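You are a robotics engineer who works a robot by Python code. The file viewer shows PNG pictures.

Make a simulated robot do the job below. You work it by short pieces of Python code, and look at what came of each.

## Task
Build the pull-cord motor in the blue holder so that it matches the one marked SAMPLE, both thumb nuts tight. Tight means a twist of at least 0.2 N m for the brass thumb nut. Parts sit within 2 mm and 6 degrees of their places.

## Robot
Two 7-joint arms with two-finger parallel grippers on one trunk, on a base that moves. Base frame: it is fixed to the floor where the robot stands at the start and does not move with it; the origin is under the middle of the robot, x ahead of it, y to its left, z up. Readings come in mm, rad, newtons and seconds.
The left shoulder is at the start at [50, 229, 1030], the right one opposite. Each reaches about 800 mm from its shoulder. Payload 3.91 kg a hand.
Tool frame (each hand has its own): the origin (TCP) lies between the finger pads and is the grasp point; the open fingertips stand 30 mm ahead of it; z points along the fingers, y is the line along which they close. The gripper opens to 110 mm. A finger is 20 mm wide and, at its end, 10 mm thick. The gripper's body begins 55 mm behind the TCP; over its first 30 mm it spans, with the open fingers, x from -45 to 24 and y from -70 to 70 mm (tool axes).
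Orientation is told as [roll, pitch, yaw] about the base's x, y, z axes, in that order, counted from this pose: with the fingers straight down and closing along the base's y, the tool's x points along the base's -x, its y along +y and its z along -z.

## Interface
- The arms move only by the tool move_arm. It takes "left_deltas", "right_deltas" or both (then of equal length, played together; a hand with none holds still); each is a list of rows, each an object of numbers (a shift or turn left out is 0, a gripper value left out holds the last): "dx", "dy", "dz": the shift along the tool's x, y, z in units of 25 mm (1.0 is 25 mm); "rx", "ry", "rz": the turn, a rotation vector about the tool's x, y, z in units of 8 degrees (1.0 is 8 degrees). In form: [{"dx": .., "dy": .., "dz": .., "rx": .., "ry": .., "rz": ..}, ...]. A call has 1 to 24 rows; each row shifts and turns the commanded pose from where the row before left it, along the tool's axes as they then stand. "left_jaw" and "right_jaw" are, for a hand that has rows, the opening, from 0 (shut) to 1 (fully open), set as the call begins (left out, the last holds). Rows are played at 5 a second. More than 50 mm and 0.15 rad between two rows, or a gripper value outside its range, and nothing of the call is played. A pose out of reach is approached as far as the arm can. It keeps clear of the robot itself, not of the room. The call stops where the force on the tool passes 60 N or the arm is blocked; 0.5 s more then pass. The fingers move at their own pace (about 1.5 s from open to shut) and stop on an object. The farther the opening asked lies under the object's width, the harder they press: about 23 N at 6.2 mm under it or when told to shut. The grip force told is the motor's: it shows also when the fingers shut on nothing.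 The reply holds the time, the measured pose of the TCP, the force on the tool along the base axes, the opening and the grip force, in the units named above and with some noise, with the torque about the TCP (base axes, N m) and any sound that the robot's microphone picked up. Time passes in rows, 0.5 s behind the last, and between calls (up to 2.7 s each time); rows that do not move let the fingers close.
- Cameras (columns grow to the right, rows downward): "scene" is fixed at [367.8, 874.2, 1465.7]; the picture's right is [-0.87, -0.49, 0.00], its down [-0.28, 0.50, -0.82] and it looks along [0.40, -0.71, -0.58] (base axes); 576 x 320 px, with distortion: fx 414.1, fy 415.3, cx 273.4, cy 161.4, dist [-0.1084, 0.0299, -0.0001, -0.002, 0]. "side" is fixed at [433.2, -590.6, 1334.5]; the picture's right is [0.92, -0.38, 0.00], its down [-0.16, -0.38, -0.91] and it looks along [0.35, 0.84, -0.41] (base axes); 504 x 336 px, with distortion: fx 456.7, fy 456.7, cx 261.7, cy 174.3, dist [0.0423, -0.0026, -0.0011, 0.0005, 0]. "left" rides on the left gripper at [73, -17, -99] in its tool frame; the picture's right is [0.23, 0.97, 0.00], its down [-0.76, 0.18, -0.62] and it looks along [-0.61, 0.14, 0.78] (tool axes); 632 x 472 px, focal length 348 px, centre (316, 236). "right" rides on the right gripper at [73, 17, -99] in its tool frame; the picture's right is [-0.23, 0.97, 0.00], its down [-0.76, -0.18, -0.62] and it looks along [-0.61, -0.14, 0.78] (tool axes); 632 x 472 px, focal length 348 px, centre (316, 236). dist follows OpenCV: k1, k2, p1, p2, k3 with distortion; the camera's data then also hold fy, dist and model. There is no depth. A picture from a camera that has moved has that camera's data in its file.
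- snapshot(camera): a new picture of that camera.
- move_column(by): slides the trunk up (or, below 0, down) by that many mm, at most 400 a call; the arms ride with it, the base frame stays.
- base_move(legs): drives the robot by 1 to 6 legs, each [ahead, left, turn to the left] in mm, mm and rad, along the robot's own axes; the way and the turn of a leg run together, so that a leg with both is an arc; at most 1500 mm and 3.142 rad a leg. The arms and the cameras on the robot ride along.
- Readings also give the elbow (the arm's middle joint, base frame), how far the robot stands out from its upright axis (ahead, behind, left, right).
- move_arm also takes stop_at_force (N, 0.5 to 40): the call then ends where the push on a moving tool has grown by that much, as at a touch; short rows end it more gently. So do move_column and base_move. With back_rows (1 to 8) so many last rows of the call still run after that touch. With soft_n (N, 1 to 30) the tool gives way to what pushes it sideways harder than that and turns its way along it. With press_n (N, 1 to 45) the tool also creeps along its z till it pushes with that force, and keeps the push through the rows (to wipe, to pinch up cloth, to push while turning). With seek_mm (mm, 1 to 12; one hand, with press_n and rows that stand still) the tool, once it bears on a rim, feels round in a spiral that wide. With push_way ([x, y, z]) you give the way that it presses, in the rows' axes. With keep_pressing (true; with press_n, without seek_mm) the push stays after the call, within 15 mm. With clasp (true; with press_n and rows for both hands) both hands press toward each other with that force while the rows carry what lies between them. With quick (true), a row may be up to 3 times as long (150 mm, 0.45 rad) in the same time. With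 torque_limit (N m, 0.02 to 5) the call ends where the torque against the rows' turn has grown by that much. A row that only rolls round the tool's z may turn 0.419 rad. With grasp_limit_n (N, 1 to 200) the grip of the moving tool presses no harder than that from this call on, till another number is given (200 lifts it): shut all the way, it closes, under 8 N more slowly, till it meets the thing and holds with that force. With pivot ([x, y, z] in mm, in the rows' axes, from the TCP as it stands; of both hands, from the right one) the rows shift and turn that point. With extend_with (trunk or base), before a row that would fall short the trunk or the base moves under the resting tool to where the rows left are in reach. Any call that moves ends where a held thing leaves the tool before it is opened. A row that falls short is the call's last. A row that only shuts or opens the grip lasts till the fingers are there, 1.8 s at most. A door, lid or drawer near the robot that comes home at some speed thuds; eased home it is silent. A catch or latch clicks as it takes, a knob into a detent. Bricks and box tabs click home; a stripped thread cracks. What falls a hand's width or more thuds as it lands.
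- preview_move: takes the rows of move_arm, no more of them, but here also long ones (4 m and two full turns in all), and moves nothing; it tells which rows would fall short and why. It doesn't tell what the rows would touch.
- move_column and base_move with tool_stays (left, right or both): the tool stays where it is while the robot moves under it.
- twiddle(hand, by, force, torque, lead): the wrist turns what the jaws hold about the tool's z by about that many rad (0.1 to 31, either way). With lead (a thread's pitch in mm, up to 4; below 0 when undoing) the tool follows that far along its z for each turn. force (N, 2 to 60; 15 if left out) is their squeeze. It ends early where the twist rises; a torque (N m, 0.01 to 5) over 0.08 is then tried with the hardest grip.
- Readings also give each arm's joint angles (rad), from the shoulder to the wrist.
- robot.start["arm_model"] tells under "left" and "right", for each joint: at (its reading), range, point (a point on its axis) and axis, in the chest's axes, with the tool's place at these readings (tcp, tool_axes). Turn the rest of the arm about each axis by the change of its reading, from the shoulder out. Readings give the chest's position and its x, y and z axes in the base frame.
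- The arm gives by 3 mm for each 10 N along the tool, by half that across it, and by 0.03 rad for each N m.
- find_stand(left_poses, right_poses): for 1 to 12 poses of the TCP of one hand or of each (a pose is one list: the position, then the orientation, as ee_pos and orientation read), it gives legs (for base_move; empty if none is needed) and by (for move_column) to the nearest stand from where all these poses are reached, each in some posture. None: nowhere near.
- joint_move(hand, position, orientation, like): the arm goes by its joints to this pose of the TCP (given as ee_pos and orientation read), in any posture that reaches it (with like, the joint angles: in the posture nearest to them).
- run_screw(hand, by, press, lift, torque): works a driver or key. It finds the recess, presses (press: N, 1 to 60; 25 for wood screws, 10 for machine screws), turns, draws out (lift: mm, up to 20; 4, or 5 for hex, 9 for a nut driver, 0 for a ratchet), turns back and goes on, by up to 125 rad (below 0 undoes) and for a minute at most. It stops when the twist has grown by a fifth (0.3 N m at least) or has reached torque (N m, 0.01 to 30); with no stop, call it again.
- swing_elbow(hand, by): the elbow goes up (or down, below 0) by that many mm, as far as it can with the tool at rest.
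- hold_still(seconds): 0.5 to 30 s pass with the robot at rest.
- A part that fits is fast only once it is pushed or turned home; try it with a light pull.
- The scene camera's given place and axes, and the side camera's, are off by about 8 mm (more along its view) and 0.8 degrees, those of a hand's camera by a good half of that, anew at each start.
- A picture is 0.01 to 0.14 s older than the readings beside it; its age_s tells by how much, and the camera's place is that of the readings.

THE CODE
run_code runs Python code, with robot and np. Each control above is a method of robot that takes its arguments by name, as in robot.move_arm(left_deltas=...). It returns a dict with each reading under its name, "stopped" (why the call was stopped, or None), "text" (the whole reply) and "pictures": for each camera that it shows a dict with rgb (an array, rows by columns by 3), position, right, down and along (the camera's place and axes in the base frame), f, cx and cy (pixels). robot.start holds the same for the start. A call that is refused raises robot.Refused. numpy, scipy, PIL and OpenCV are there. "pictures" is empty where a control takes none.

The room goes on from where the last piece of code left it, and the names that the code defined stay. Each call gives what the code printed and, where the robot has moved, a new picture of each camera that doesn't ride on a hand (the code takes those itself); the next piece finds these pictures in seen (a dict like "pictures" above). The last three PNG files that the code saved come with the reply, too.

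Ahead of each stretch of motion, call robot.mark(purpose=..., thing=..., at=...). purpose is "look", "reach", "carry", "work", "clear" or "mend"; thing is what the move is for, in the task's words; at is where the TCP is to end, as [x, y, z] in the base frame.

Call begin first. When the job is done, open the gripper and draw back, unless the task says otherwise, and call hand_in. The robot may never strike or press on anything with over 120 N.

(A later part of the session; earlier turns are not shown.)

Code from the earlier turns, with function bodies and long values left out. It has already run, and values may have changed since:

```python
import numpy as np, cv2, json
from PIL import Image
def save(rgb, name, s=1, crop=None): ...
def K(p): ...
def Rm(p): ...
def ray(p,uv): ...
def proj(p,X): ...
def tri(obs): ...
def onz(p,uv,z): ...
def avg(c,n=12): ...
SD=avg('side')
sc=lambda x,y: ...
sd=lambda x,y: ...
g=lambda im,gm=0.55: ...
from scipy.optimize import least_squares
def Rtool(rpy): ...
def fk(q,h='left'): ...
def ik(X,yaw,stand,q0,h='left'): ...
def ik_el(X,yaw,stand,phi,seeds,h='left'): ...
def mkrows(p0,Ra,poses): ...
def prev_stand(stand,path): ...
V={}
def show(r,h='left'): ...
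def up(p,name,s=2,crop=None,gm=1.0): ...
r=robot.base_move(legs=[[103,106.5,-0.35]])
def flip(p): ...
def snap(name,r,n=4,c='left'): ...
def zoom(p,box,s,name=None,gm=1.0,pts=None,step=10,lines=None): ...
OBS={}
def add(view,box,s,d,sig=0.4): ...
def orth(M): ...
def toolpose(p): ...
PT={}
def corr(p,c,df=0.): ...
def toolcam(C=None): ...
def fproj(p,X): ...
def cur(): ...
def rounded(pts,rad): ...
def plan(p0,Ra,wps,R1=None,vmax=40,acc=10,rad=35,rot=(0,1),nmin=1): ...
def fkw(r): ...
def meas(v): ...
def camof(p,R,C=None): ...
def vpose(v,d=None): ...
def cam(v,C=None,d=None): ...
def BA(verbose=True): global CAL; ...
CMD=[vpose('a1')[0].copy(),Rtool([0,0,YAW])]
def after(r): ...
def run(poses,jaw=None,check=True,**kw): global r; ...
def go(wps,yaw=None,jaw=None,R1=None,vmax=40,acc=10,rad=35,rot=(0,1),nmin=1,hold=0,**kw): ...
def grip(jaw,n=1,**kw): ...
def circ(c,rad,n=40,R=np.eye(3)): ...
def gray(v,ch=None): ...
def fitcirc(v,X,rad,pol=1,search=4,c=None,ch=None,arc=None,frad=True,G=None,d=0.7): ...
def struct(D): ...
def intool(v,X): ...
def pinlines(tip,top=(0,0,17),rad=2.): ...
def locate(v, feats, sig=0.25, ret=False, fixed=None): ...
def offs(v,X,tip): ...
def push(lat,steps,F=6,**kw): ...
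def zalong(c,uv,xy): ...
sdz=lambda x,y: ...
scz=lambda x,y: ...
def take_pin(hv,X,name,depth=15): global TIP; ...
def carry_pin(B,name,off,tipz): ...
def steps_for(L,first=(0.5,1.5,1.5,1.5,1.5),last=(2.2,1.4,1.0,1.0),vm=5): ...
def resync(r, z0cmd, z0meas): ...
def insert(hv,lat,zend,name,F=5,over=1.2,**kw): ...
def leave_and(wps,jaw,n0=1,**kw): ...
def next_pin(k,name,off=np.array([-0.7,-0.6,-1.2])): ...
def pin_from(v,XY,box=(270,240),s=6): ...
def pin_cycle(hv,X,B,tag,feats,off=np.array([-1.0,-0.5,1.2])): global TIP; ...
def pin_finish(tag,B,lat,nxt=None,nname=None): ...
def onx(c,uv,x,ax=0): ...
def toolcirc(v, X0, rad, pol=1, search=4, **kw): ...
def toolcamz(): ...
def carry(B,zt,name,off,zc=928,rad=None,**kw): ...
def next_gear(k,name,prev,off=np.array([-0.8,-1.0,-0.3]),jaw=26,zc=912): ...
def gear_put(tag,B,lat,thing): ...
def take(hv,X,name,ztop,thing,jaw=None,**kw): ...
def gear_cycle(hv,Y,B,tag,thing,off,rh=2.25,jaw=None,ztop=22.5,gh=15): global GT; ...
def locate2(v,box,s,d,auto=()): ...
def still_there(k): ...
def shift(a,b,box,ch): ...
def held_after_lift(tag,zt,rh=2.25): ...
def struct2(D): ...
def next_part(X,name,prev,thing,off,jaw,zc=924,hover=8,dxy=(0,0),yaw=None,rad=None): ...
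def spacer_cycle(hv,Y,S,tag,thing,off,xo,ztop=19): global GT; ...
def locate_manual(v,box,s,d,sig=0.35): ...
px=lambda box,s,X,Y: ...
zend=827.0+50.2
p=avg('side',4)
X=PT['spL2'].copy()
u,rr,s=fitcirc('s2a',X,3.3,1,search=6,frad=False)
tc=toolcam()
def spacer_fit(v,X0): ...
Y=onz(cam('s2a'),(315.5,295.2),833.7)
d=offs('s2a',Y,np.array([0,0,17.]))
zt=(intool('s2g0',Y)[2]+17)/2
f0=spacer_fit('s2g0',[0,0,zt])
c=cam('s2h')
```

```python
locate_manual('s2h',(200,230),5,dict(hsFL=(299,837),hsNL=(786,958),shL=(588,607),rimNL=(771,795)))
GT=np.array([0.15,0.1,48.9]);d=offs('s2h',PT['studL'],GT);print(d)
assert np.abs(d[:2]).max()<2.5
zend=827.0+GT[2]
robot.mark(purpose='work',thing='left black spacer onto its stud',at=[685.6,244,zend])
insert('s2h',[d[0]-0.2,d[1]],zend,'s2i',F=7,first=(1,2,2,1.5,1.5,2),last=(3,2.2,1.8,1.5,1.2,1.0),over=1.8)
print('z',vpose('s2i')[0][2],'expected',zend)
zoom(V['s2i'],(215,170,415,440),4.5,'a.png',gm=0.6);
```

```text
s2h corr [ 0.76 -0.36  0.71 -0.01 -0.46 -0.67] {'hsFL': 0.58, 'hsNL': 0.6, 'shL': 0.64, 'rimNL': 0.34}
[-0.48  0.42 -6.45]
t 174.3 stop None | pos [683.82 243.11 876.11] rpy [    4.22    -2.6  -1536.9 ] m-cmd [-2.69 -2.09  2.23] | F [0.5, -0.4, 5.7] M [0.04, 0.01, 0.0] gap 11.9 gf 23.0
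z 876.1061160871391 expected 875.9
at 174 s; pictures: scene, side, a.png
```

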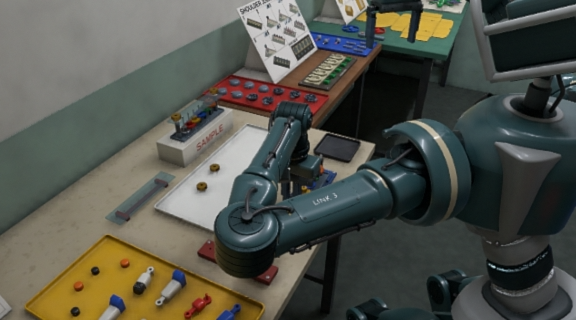

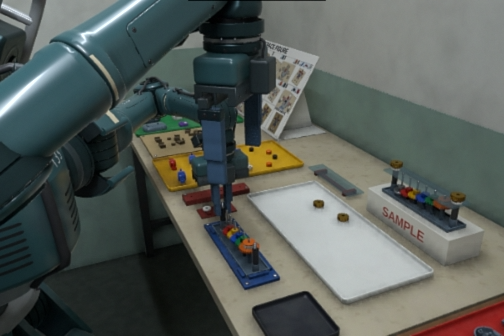

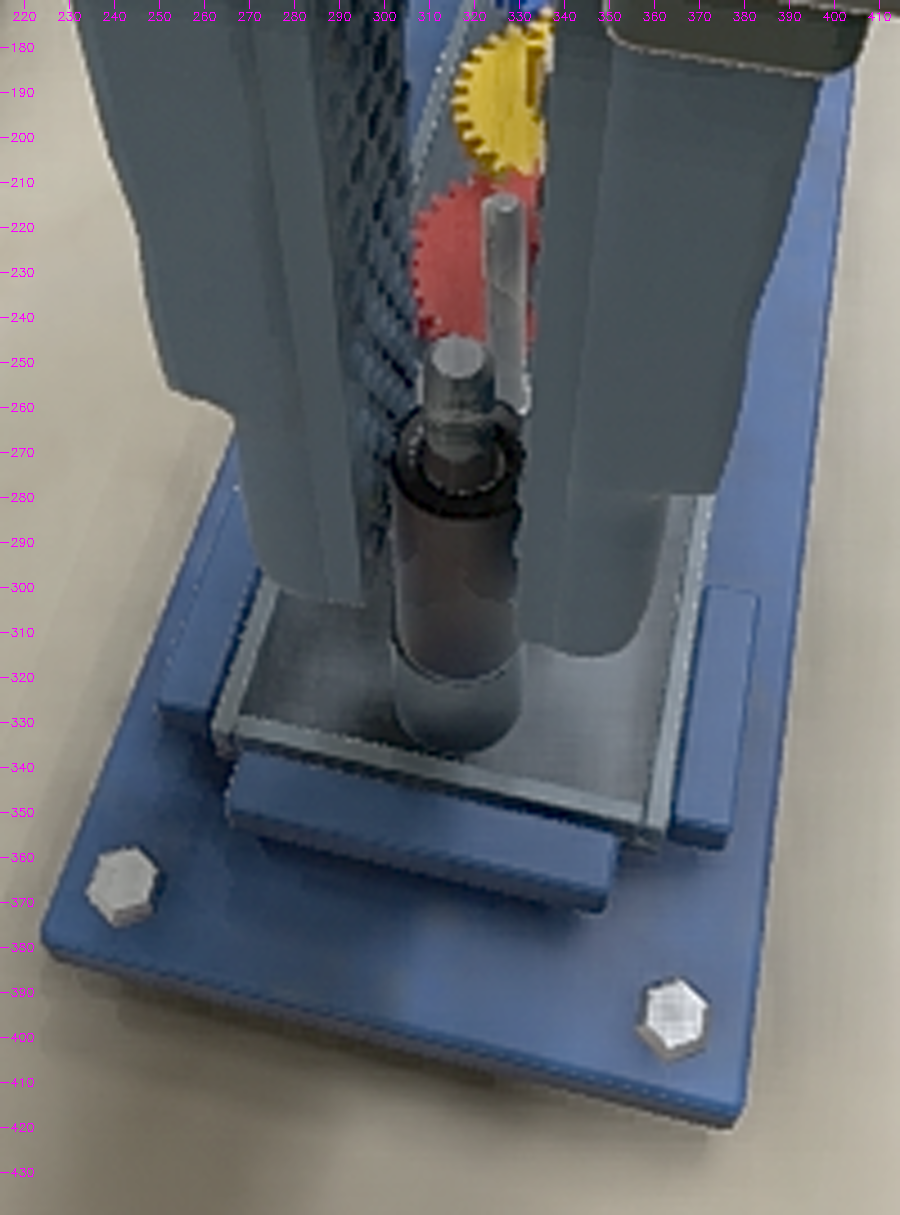

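```python
locate_manual('s2i',(215,170),4.5,dict(studL=(460,357),hsFL=(124,881),hsNL=(674,1013)))
print('pin1 lean',onz(cam('s2i'),px((215,170),4.5,504,204),864)-PT['b1'])
add('g5a',(0,160),5,dict(ph7=(822,158),ph6=(682,349),pcFF=(683,45)))
add('g1a',(0,170),6,dict(ph7=(367,188),ph6=(146,418),pcFF=(231,55)))
zoom(V['d2'],(0,205,130,280),10,'a.png',gm=1.2)
for k in('ph7','ph6','pcFF'): print(k,*tri([(cam(v),OBS[(v,k)][:2]) for v in('g5a','g1a')]))
zm=tri([(cam(v),OBS[(v,'ph7')][:2]) for v in('g5a','g1a')])[0][2]
for z in (812,813,814):
    Hs=np.array([onz(cam('g5a'),px((0,160),5,*q),z) for q in((822,158),(682,349),(530,557),(360,793),(144,1090))])
    print(z,Hs[0],Hs[-1],np.linalg.norm(np.diff(Hs,axis=0),axis=1),np.degrees(np.arctan2(-(Hs[-1]-Hs[0])[0],(Hs[-1]-Hs[0])[1])))
row=np.array([PT[k][:2] for k in['studR','b6','b5','b4','b3','b2','b1','studL']]);print(np.linalg.norm(np.diff(row,axis=0),axis=1))
c=cam('g1a');T=onz(c,px((0,170),6,650,130),815);print('corner',T,'bottom',zalong(c,px((0,170),6,670,158),T))
Hs=np.array([onz(cam('g5a'),px((0,160),5,*q),813) for q in((822,158),(682,349),(530,557),(360,793),(144,1090))])
L=[fproj(cam('g5a'),circ(h+[0,0,dz],3.3 if i==0 else 3.0)) for i,h in enumerate(Hs) for dz in(-2,2)]
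zoom(V['g5a'],(0,180,180,395),6,'b.png',gm=1.3,lines=L);
```

```text
s2i corr [ 1.14  0.73 -1.46 -0.45  0.93  0.09] {'studL': 0.89, 'hsFL': 0.41, 'hsNL': 0.4}
pin1 lean [ 0.98  1.52 46.6 ]
ph7 [1034.5   269.45  813.77] [0.09, 0.09]
ph6 [1033.87  298.03  813.57] [0.04, 0.04]
pcFF [1058.57  258.37  815.61] [0.0, 0.0]
812 [1035.96  268.09  812.  ] [1032.83  373.2   812.  ] [29.01 26.23 24.62 25.3 ] 1.7063017525833382
813 [1035.09  268.92  813.  ] [1031.98  373.27  813.  ] [28.8  26.04 24.44 25.12] 1.7063017525834046
814 [1034.21  269.76  814.  ] [1031.13  373.35  814.  ] [28.59 25.85 24.26 24.93] 1.7063017525833455
[28.7  26.18 24.58 25.1  23.1  24.04 24.78]
corner [1011.9   256.42  815.  ] bottom 811.0885805073921
at 174 s; pictures: a.png, b.png
```

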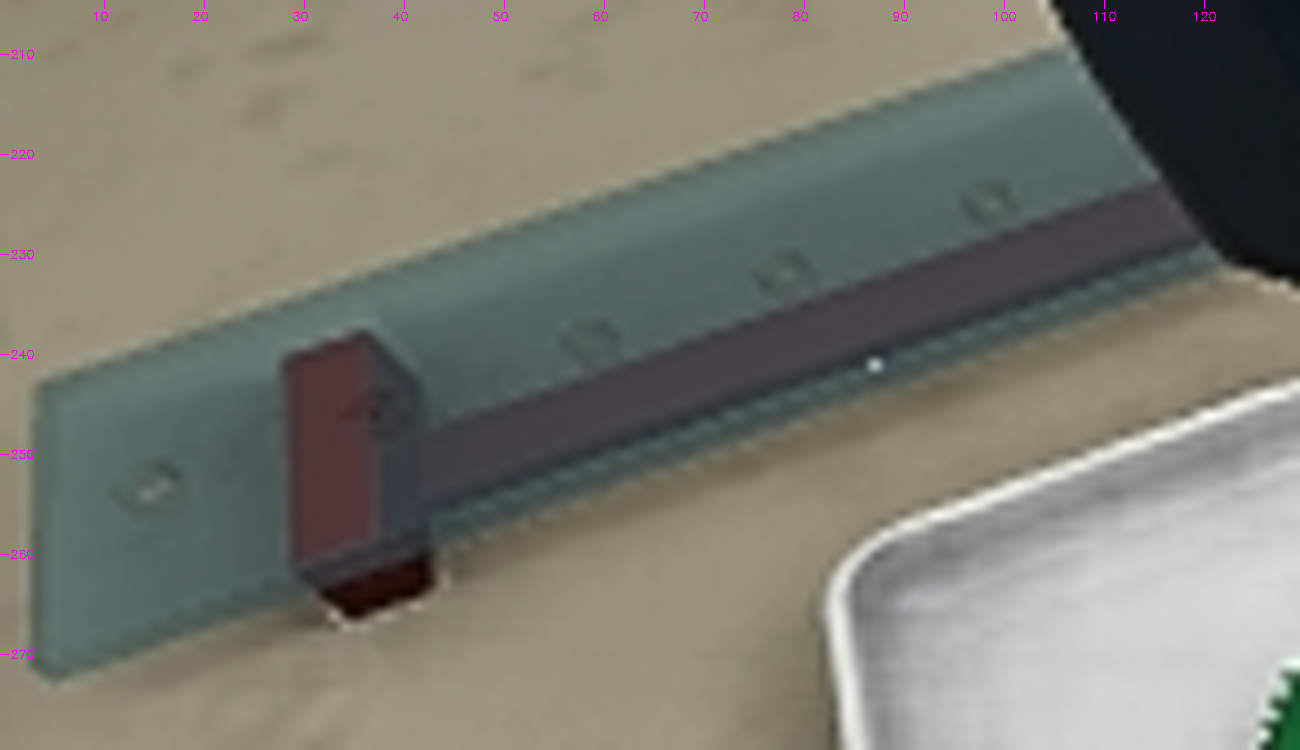

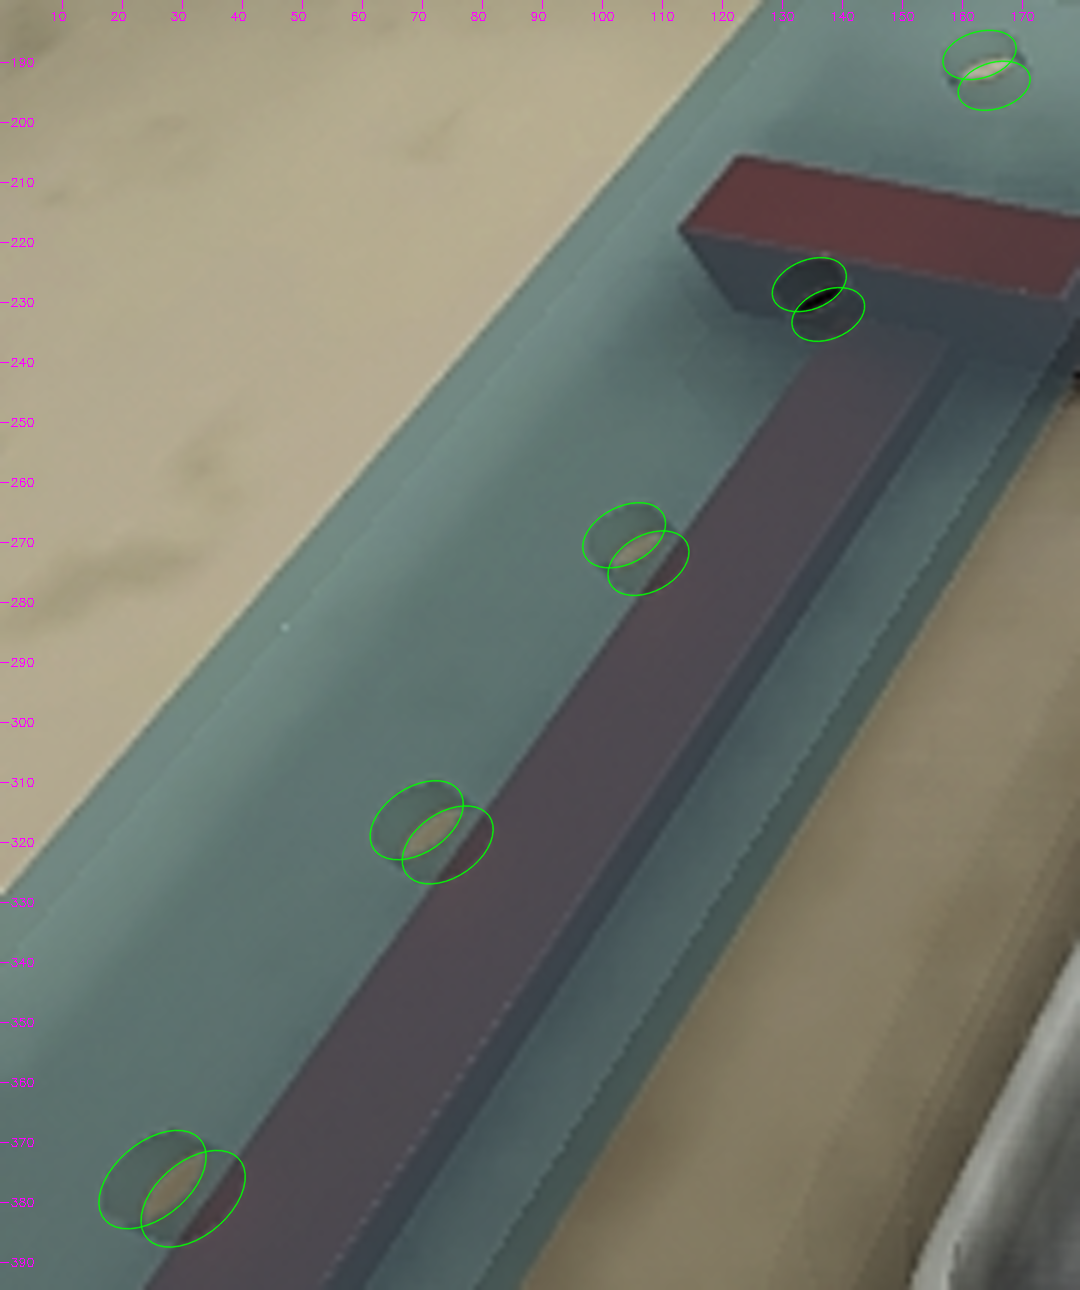

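```python
robot.mark(purpose='clear',thing='left black spacer, seated',at=[685.6,244,910])
run([(CMD[0]+[0,0,1.5],CMD[1])],jaw=21,check=False);snap('s2r',r)
zoom(V['s2r'],(280,160,370,300),8,'a.png',gm=0.6);
```

```text
t 174.9 stop None | pos [684.96 243.22 874.15] rpy [    2.55    -3.47 -1536.89] m-cmd [-1.56 -1.98 -1.23] | F [-0.5, -0.7, 0.4] M [-0.01, -0.04, -0.01] gap 20.8 gf 0.0
at 175 s; pictures: scene, side, a.png
```

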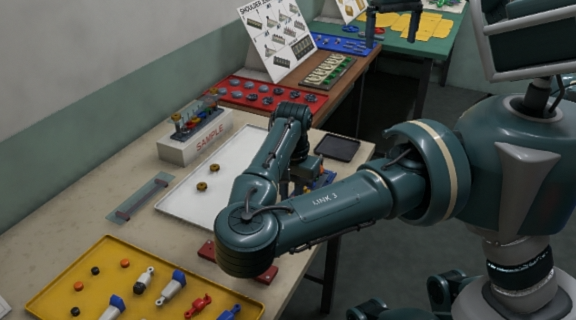

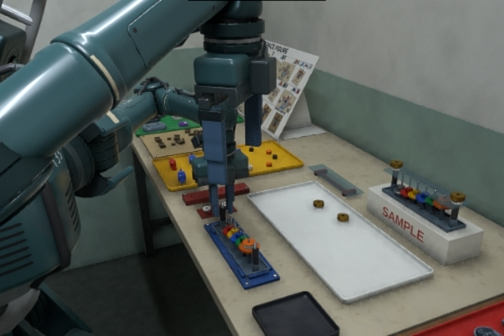

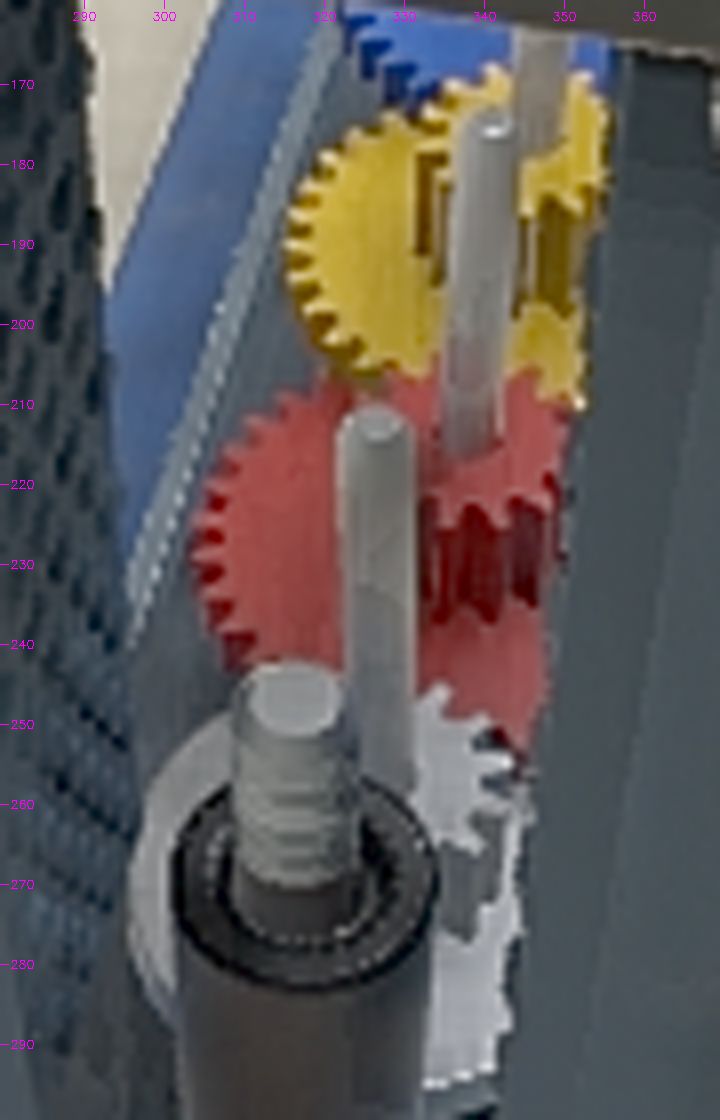

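```python
c=cam('s2r');S=onz(c,px((280,160),8,294,699),871.25);print('stud',S-PT['studL'])
for i,XY in((1,(378,423)),(2,(491,126))):
    print(i,onz(c,px((280,160),8,*XY),864.05)-PT['b%d'%i]-(S-PT['studL']))
c=cam('s2i');S=onz(c,px((215,170),4.5,460,357),871.25)
print(onz(c,px((215,170),4.5,504,204),864.05)-PT['b1']-(S-PT['studL']))
c=cam('g2h');S=onz(c,OBS[('g2h','studL')][:2],871.25)
print(onz(c,OBS[('g2h','ax1b')][:2],864.05)-PT['b1']-(S-PT['studL']))
print(PT['ax2b']-PT['b2'])
```

```text
stud [ 0.03 -1.22 -0.01]
1 [ 1.09  1.22 46.65]
2 [-0.42  1.43 41.69]
[ 1.25  1.72 46.65]
[ 2.02  1.11 46.65]
[-0.03  0.85 41.21]
at 175 s; pictures: none, as the robot has not moved
```

```python
robot.mark(purpose='mend',thing='set the leaning first axle upright',at=[686.3,219.2,885])
m=vpose('s2r')[0]+[0,1.0,0]
d=np.array([*PT['b1'][:2],885.5])-m-[0.3,0,0]
go([CMD[0]+d],acc=6,jaw=12,hold=1);snap('u1',r)
c=cam('u1')
zoom(V['u1'],(215,190,415,440),5,'a.png',gm=0.6,pts=fproj(c,[PT[k] for k in('studL','hsFL','hsNL','rimNL','ax2b')]+[[*PT['b1'][:2],864.05]]));
```

```text
t 176.4 stop None | pos [686.16 219.44 885.24] rpy [    2.68    -2.6  -1537.69] m-cmd [-1.53 -0.78 -1.49] | F [-0.2, -0.4, 0.0] M [-0.01, -0.02, 0.01] gap 12.0 gf 0.1
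at 176 s; pictures: scene, side, a.png
```

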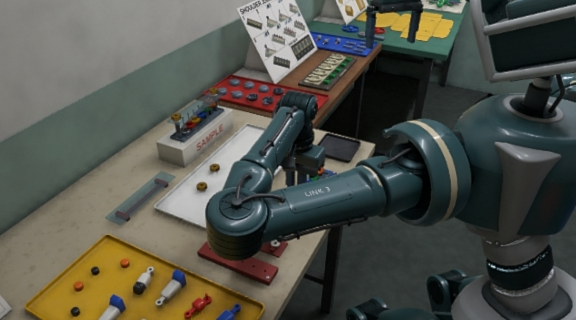

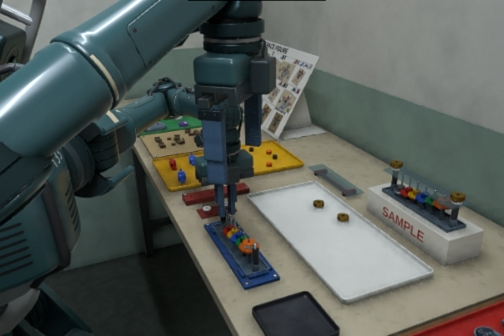

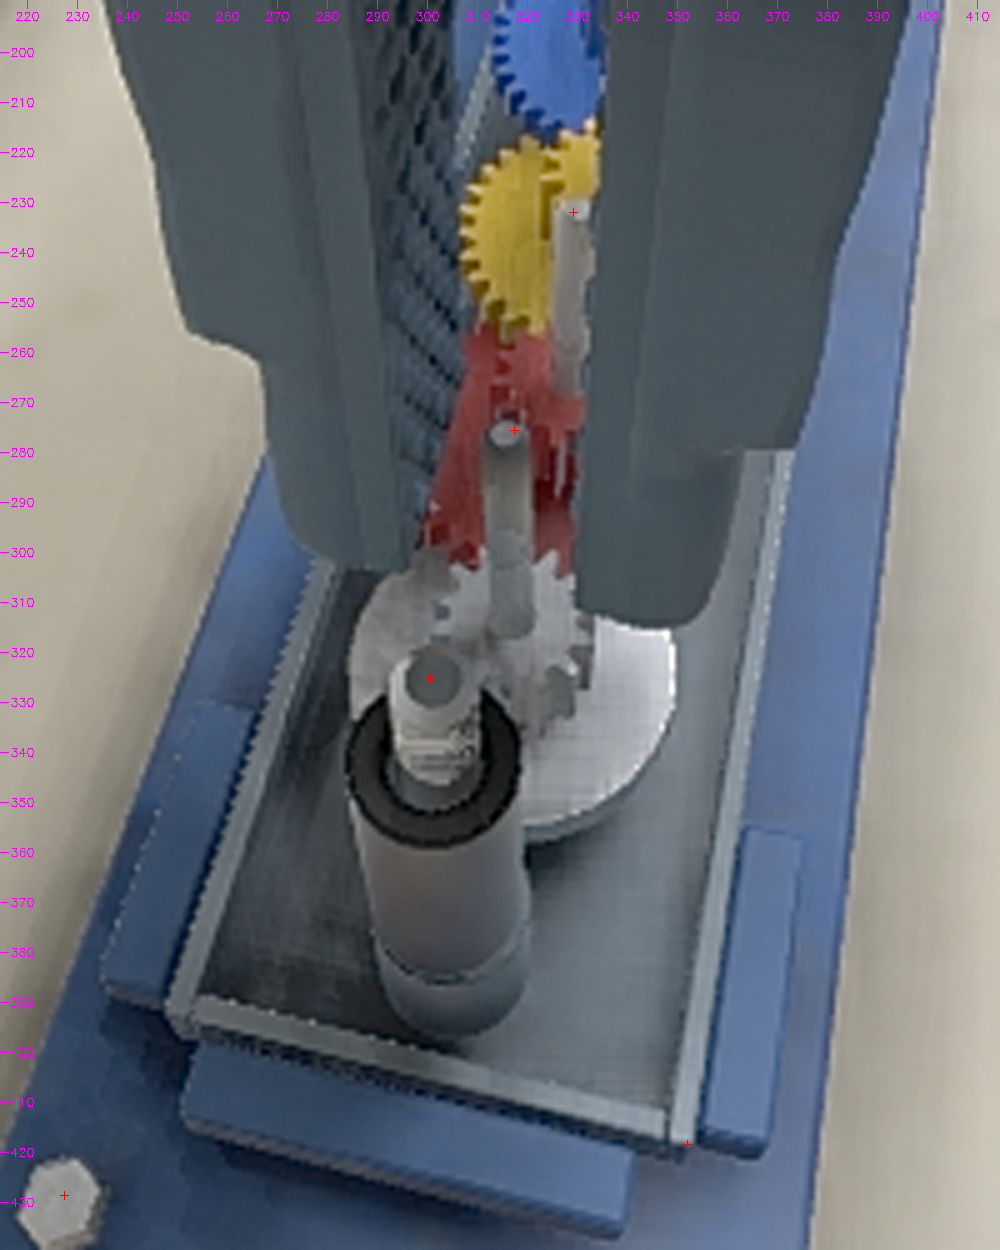

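```python
locate_manual('u1',(215,190),5,dict(studL=(432,680),hsFL=(59,1198),ax2b=(574,208),rimNL=(694,1142)))
print('pin1 lean',onz(cam('u1'),px((215,190),5,506,432),864.05)-PT['b1'])
PC=np.array([1032.1,357.4,815.])
p=avg('side',4);a=p['rgb'][160:200,305:368].astype(float);b=SD['rgb'][160:200,305:368].astype(float);print('plate match',np.corrcoef(a.ravel(),b.ravel())[0,1])
robot.mark(purpose='reach',thing='clear top plate',at=[1032,357,834])
c=CMD[0].copy();t=PC+[0,0,30+8]-np.array([-1.5,-1.5,-1.])
go([[c[0],c[1],925],[t[0],t[1],925],t],rad=[22,60],vmax=45,acc=10,hold=1,jaw=64,yaw=np.radians(1.75)-np.pi/2+0.001)
print(r['left_joint angles'],r['left_elbow'],r['chest position'])
snap('t1a',r,n=8);save(V['t1a']['rgb'],'a.png',2)
```

```text
u1 corr [ 0.21 -0.37 -1.02  0.45  0.15 -0.69] {'studL': 0.47, 'hsFL': 0.78, 'ax2b': 0.19, 'rimNL': 1.22}
pin1 lean [ 0.6   0.63 46.65]
plate match 0.749488050452042
t 180.0 stop None | pos [1033.13  357.69  854.43] rpy [    1.73    -4.16 -1538.43] m-cmd [-0.47 -1.21  0.43] | F [0.8, 0.2, 0.5] M [0.0, -0.03, -0.01] gap 64.6 gf 0.1
[1.51, 1.145, -1.365, 0.62, 1.438, -1.634, -1.374] [732.1, 387.7, 1026.5] [261.3, 128.0, 1031.0]
at 180 s; pictures: scene, side, a.png
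```

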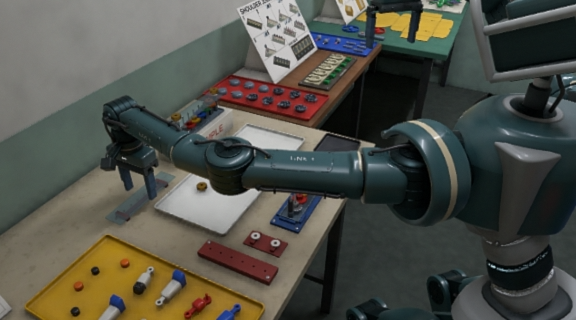

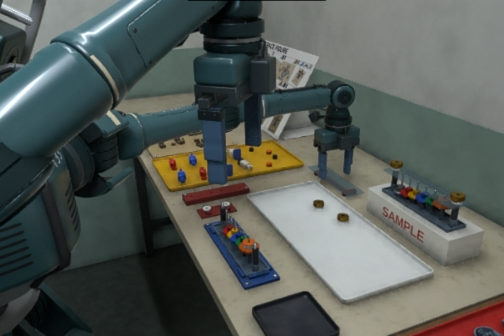

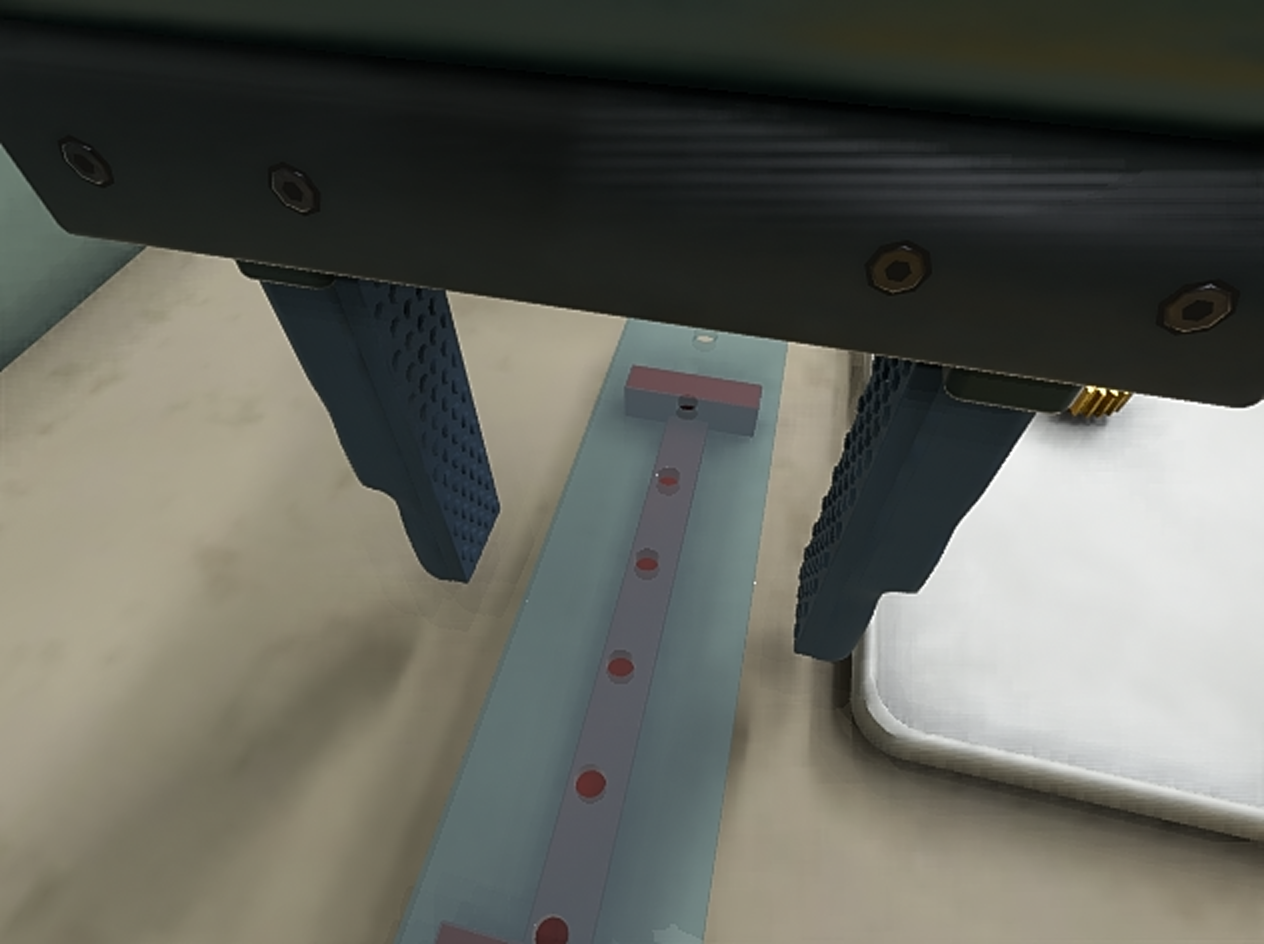

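```python
row=np.array([PT[k][:2] for k in['studR','b6','b5','b4','b3','b2','b1','studL']]);SROW=np.r_[0,np.cumsum(np.linalg.norm(np.diff(row,axis=0),axis=1))];SROW-=SROW[-1]/2;print(SROW)
def plate_holes(q):  # tool frame: x,y,z of the middle, yaw, pitch
    d=np.array([np.cos(q[3])*np.cos(q[4]),np.sin(q[3])*np.cos(q[4]),np.sin(q[4])]);return q[:3]+SROW[:,None]*d
tc=toolcam()
ctr=intool('t1a',[1032.1,357.4,813.3]);q0=np.r_[ctr,0,0]
U=fproj(tc,plate_holes(q0));print(ctr,U)
print('rim',onz(cam('t1a'),(426,325),807.5),onz(cam('t1a'),(425,345),807.5))
def tiles(v,U,s=9,h=12,gm=1.0,n=None):
    T=[]
    for u in U:
        x,y=int(round(u[0])),int(round(u[1]));x=min(max(x,h),632-h);y=min(max(y,h),472-h)
        T.append(zoom(V[v],(x-h,y-h,x+h,y+h),s,gm=gm,pts=[u],step=5));print((x-h,y-h),end=' ')
    while len(T)%4: T.append(T[0]*0)
    return np.vstack([np.hstack(T[i:i+4]) for i in range(0,len(T),4)])
Image.fromarray(tiles('t1a',U[:7],s=14)).save('a.png')
```

```text
[-88.24 -59.54 -33.36  -8.78  16.32  39.42  63.46  88.24]
[-0.09 -1.11 41.13] [[352.74 170.39]
 [344.18 204.6 ]
 [334.86 241.84]
 [324.41 283.63]
 [311.47 335.34]
 [296.85 393.77]
 [277.82 469.85]
 [252.31 571.81]]
rim [985.33 354.01 807.5 ] [985.14 363.2  807.5 ]
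(341, 158) (332, 193) (323, 230) (312, 272) (299, 323) (285, 382) (266, 448)
at 180 s; pictures: a.png
```

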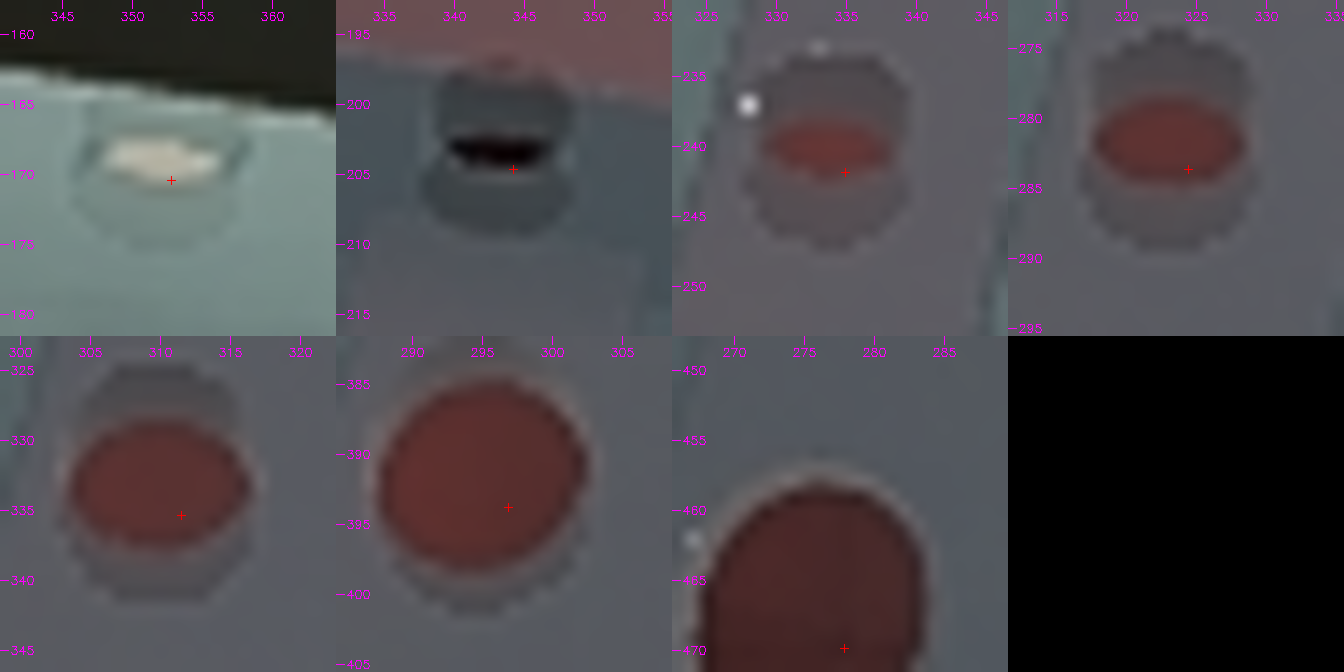

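```python
def fitplate(obs,q0,pitch0,sp=0.002,z0=None,sz=0.8):
    idx=list(obs);U=np.array([obs[i] for i in idx])
    def f(q):
        e=[((fproj(tc,plate_holes(q)[idx])-U)/0.3).ravel(),[(q[4]-pitch0)/sp]]
        if z0 is not None: e.append([(q[2]-z0)/sz])
        return np.concatenate(e)
    s=least_squares(f,q0,x_scale=[1,1,1,.01,.01]);sd_=np.sqrt(np.diag(np.linalg.inv(s.jac.T@s.jac)))
    print('plate',s.x[:3],'yaw,pitch mrad',s.x[3:]*1000,'sd',sd_[:3],sd_[3:]*1000,'res',(fproj(tc,plate_holes(s.x)[idx])-U).ravel());return s.x
ob={0:px((341,158),14,160,160),1:px((332,193),14,162,153),2:px((323,230),14,156,151),3:px((312,272),14,160,141),4:px((299,323),14,160,148),5:px((285,382),14,147,141)}
p_,R_=vpose('t1a');pit=(R_.T@np.array([-0.03,1,0]))[2];print('level pitch',pit)
q=fitplate(ob,q0,pit,z0=ctr[2])
W=p_+R_@q[:3];print(W)
d=offs('t1a',W,np.array([0,0,22.]));dyaw=-q[3]*1.0
robot.mark(purpose='reach',thing='clear top plate',at=[W[0],W[1],W[2]+22])
YP=np.radians(1.75)-np.pi/2+0.001+dyaw
go([CMD[0]+d],acc=6,jaw=56,yaw=YP);snap('t1g0',r,n=8)
grip(0);snap('t1g',r,n=8)
Image.fromarray(np.hstack([zoom(V[v],(220,150,420,472),3.4,gm=0.8,pts=fproj(tc,plate_holes(np.array([0,0,22,0,pit])))) for v in('t1g0','t1g')])).save('a.png')
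```

```text
level pitch -0.004158153626790613
plate [-0.5  -0.38 40.41] yaw,pitch mrad [ 1.07 -3.59] sd [0.14 0.07 0.28] [1.36 1.85] res [-0.12  0.28  0.05 -0.25  0.02 -0.12  0.11  0.15 -0.06  0.13 -0.02 -0.13]
[1032.84  357.02  814.03]
t 181.1 stop None | pos [1031.84  357.33  834.85] rpy [    3.18    -4.83 -1538.22] m-cmd [-1.43 -0.99 -0.75] | F [0.1, -0.2, 0.0] M [0.0, -0.05, 0.0] gap 55.7 gf 0.0
t 182.1 stop None | pos [1031.93  357.23  834.85] rpy [    3.5     -4.83 -1538.17] m-cmd [-1.34 -1.08 -0.74] | F [-0.3, 0.2, 0.8] M [-0.02, -0.04, 0.0] gap 47.5 gf 22.9
at 182 s; pictures: scene, side, a.png
```

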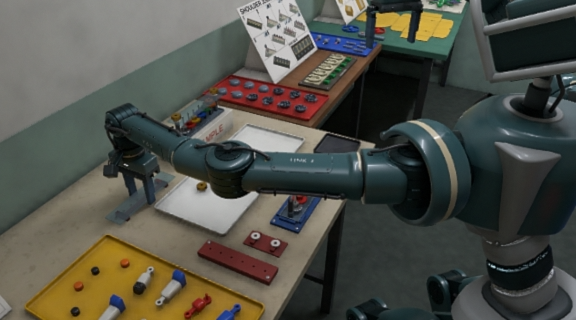

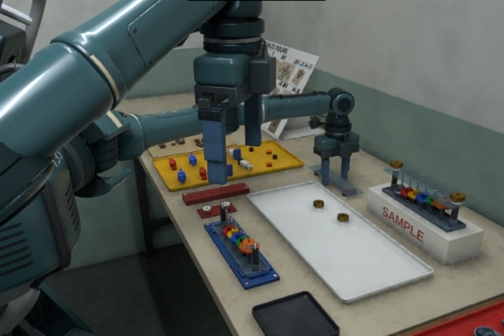

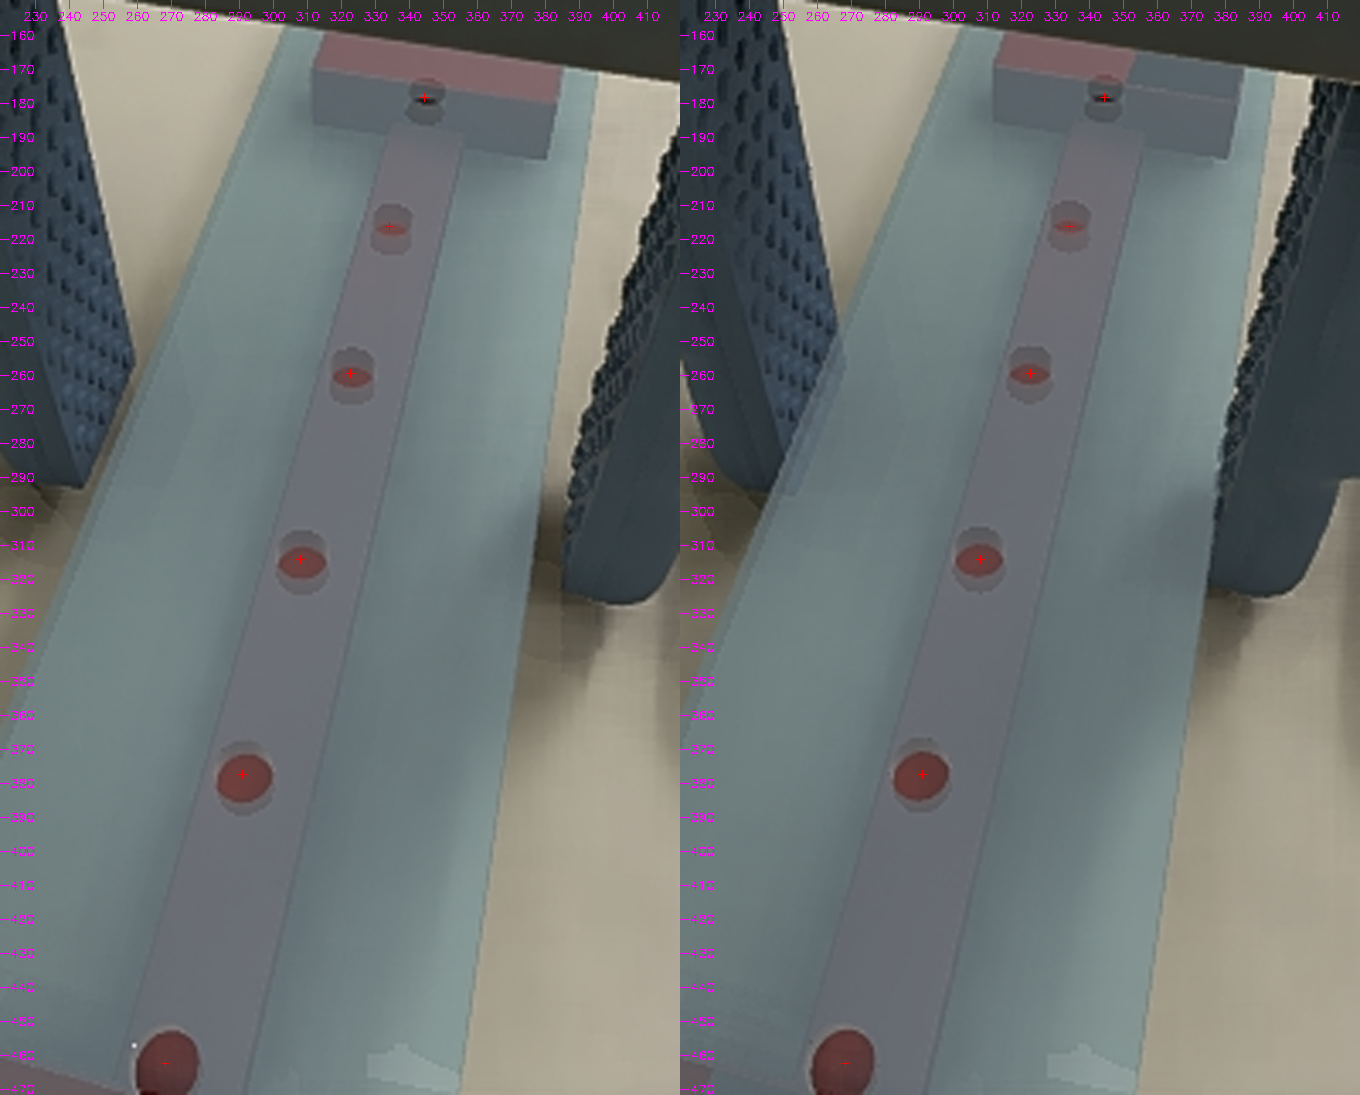

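```python
MID=(PT['studL']+PT['studR'])/2;print(MID,np.arctan2(PT['studR'][0]-PT['studL'][0],PT['studL'][1]-PT['studR'][1]))
robot.mark(purpose='carry',thing='clear top plate onto the studs and axles',at=[MID[0],MID[1],884])
c=CMD[0].copy();t=np.array([MID[0],MID[1],899.3])-np.array([-1.8,-1.2,-0.5])
go([[c[0],c[1],922],[t[0],t[1],922],t],rad=[65,18],vmax=42,acc=9,hold=2)
snap('t1h',r,n=8);c=cam('t1h')
save(V['t1h']['rgb'],'a.png',2)
zoom(V['t1h'],(240,150,400,472),4,'b.png',gm=0.8,pts=fproj(c,[PT[k] for k in('studR','ax6','ax5b','ax4b','ax3b','ax2b','hsFR','hsNR')]),lines=[fproj(tc,circ(h,2.95)) for h in plate_holes(np.array([0,0,21.8,0,pit]))]);
```

```text
[688.52 155.82 871.26] 0.0319737341251898
t 185.8 stop None | pos [689.   155.94 899.24] rpy [    4.27    -5.23 -1538.28] m-cmd [-1.32 -1.08 -0.56] | F [-0.1, -0.2, -1.4] M [-0.01, 0.02, -0.04] gap 47.5 gf 23.1
at 186 s; pictures: scene, side, a.png, b.png
```

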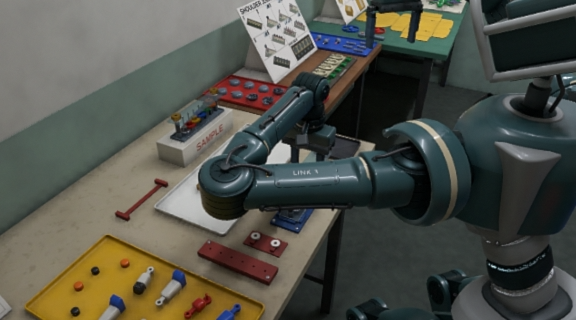

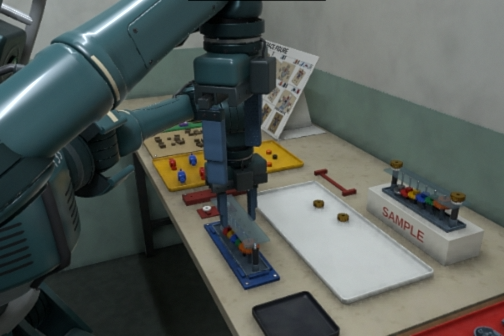

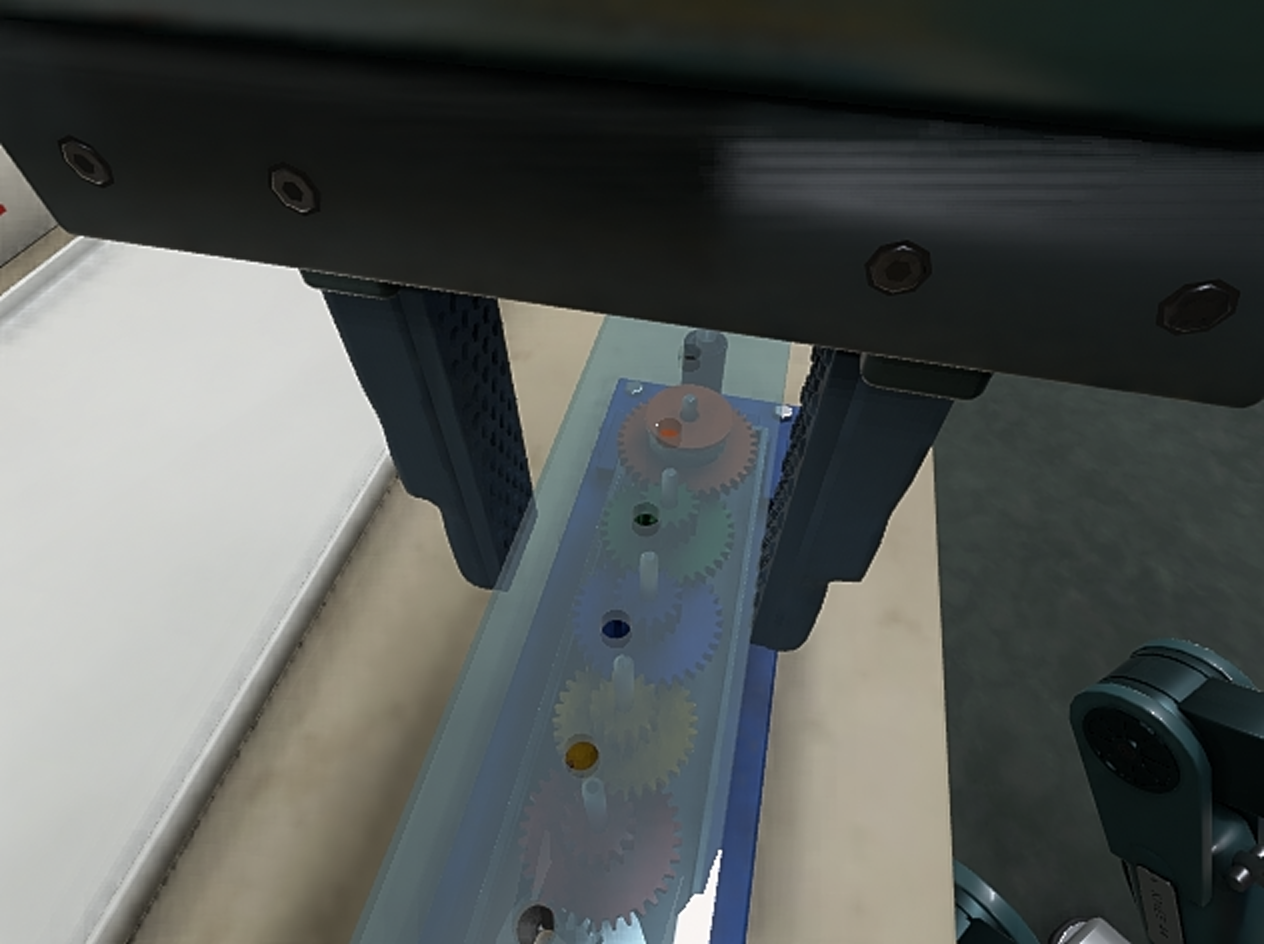

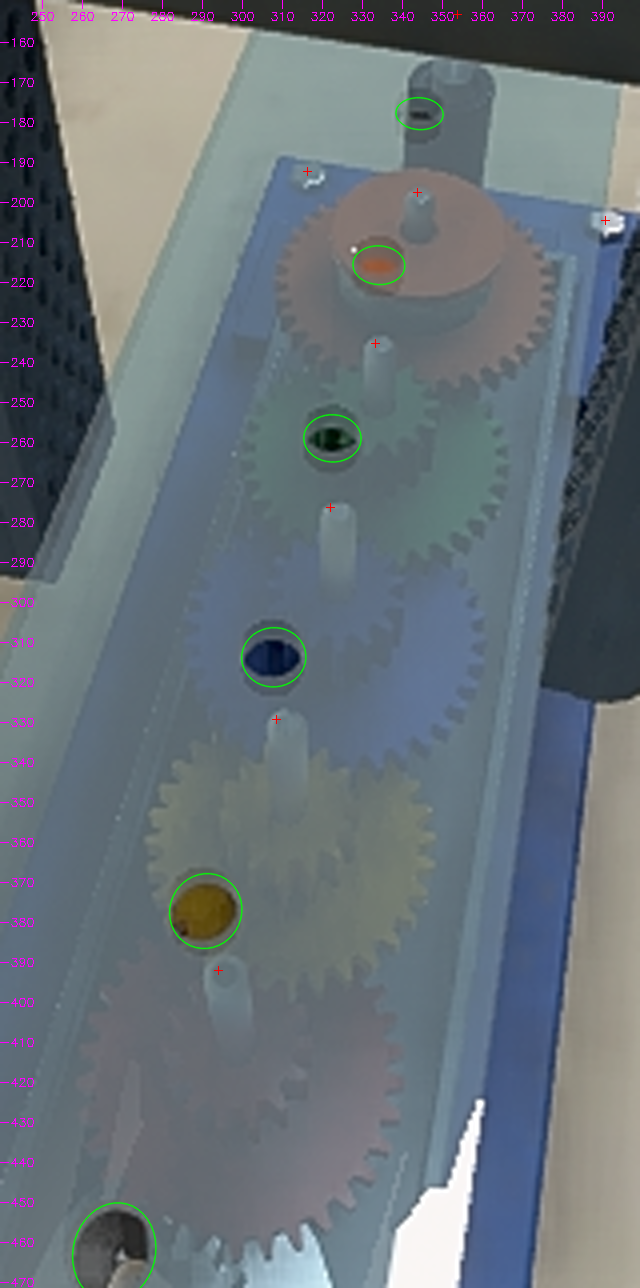

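```python
c=cam('t1h');snap('t1hb',r,n=24)
q=dict(V['t1hb']);im=q['rgb'].astype(float);q['rgb']=np.clip((im-85)*3.2+110,0,255).astype(np.uint8);V['tmp']=q
Hh=plate_holes(np.array([0,0,21.8,0,pit]))
Image.fromarray(tiles('t1hb',fproj(tc,Hh)[1:7],s=14)).save('a.png');print()
tops=[[*PT['b%d'%i][:2],864.05] for i in(6,5,4,3,2,1)]
Image.fromarray(tiles('tmp',fproj(c,tops+[PT['hsFR'],PT['hsNR']]),s=14)).save('b.png')
```

```text
(332, 166) (322, 204) (311, 247) (296, 302) (279, 365) (256, 448) 
(332, 185) (322, 223) (312, 265) (298, 317) (283, 377) (263, 448) (304, 180) (379, 193)
at 186 s; pictures: a.png, b.png
```

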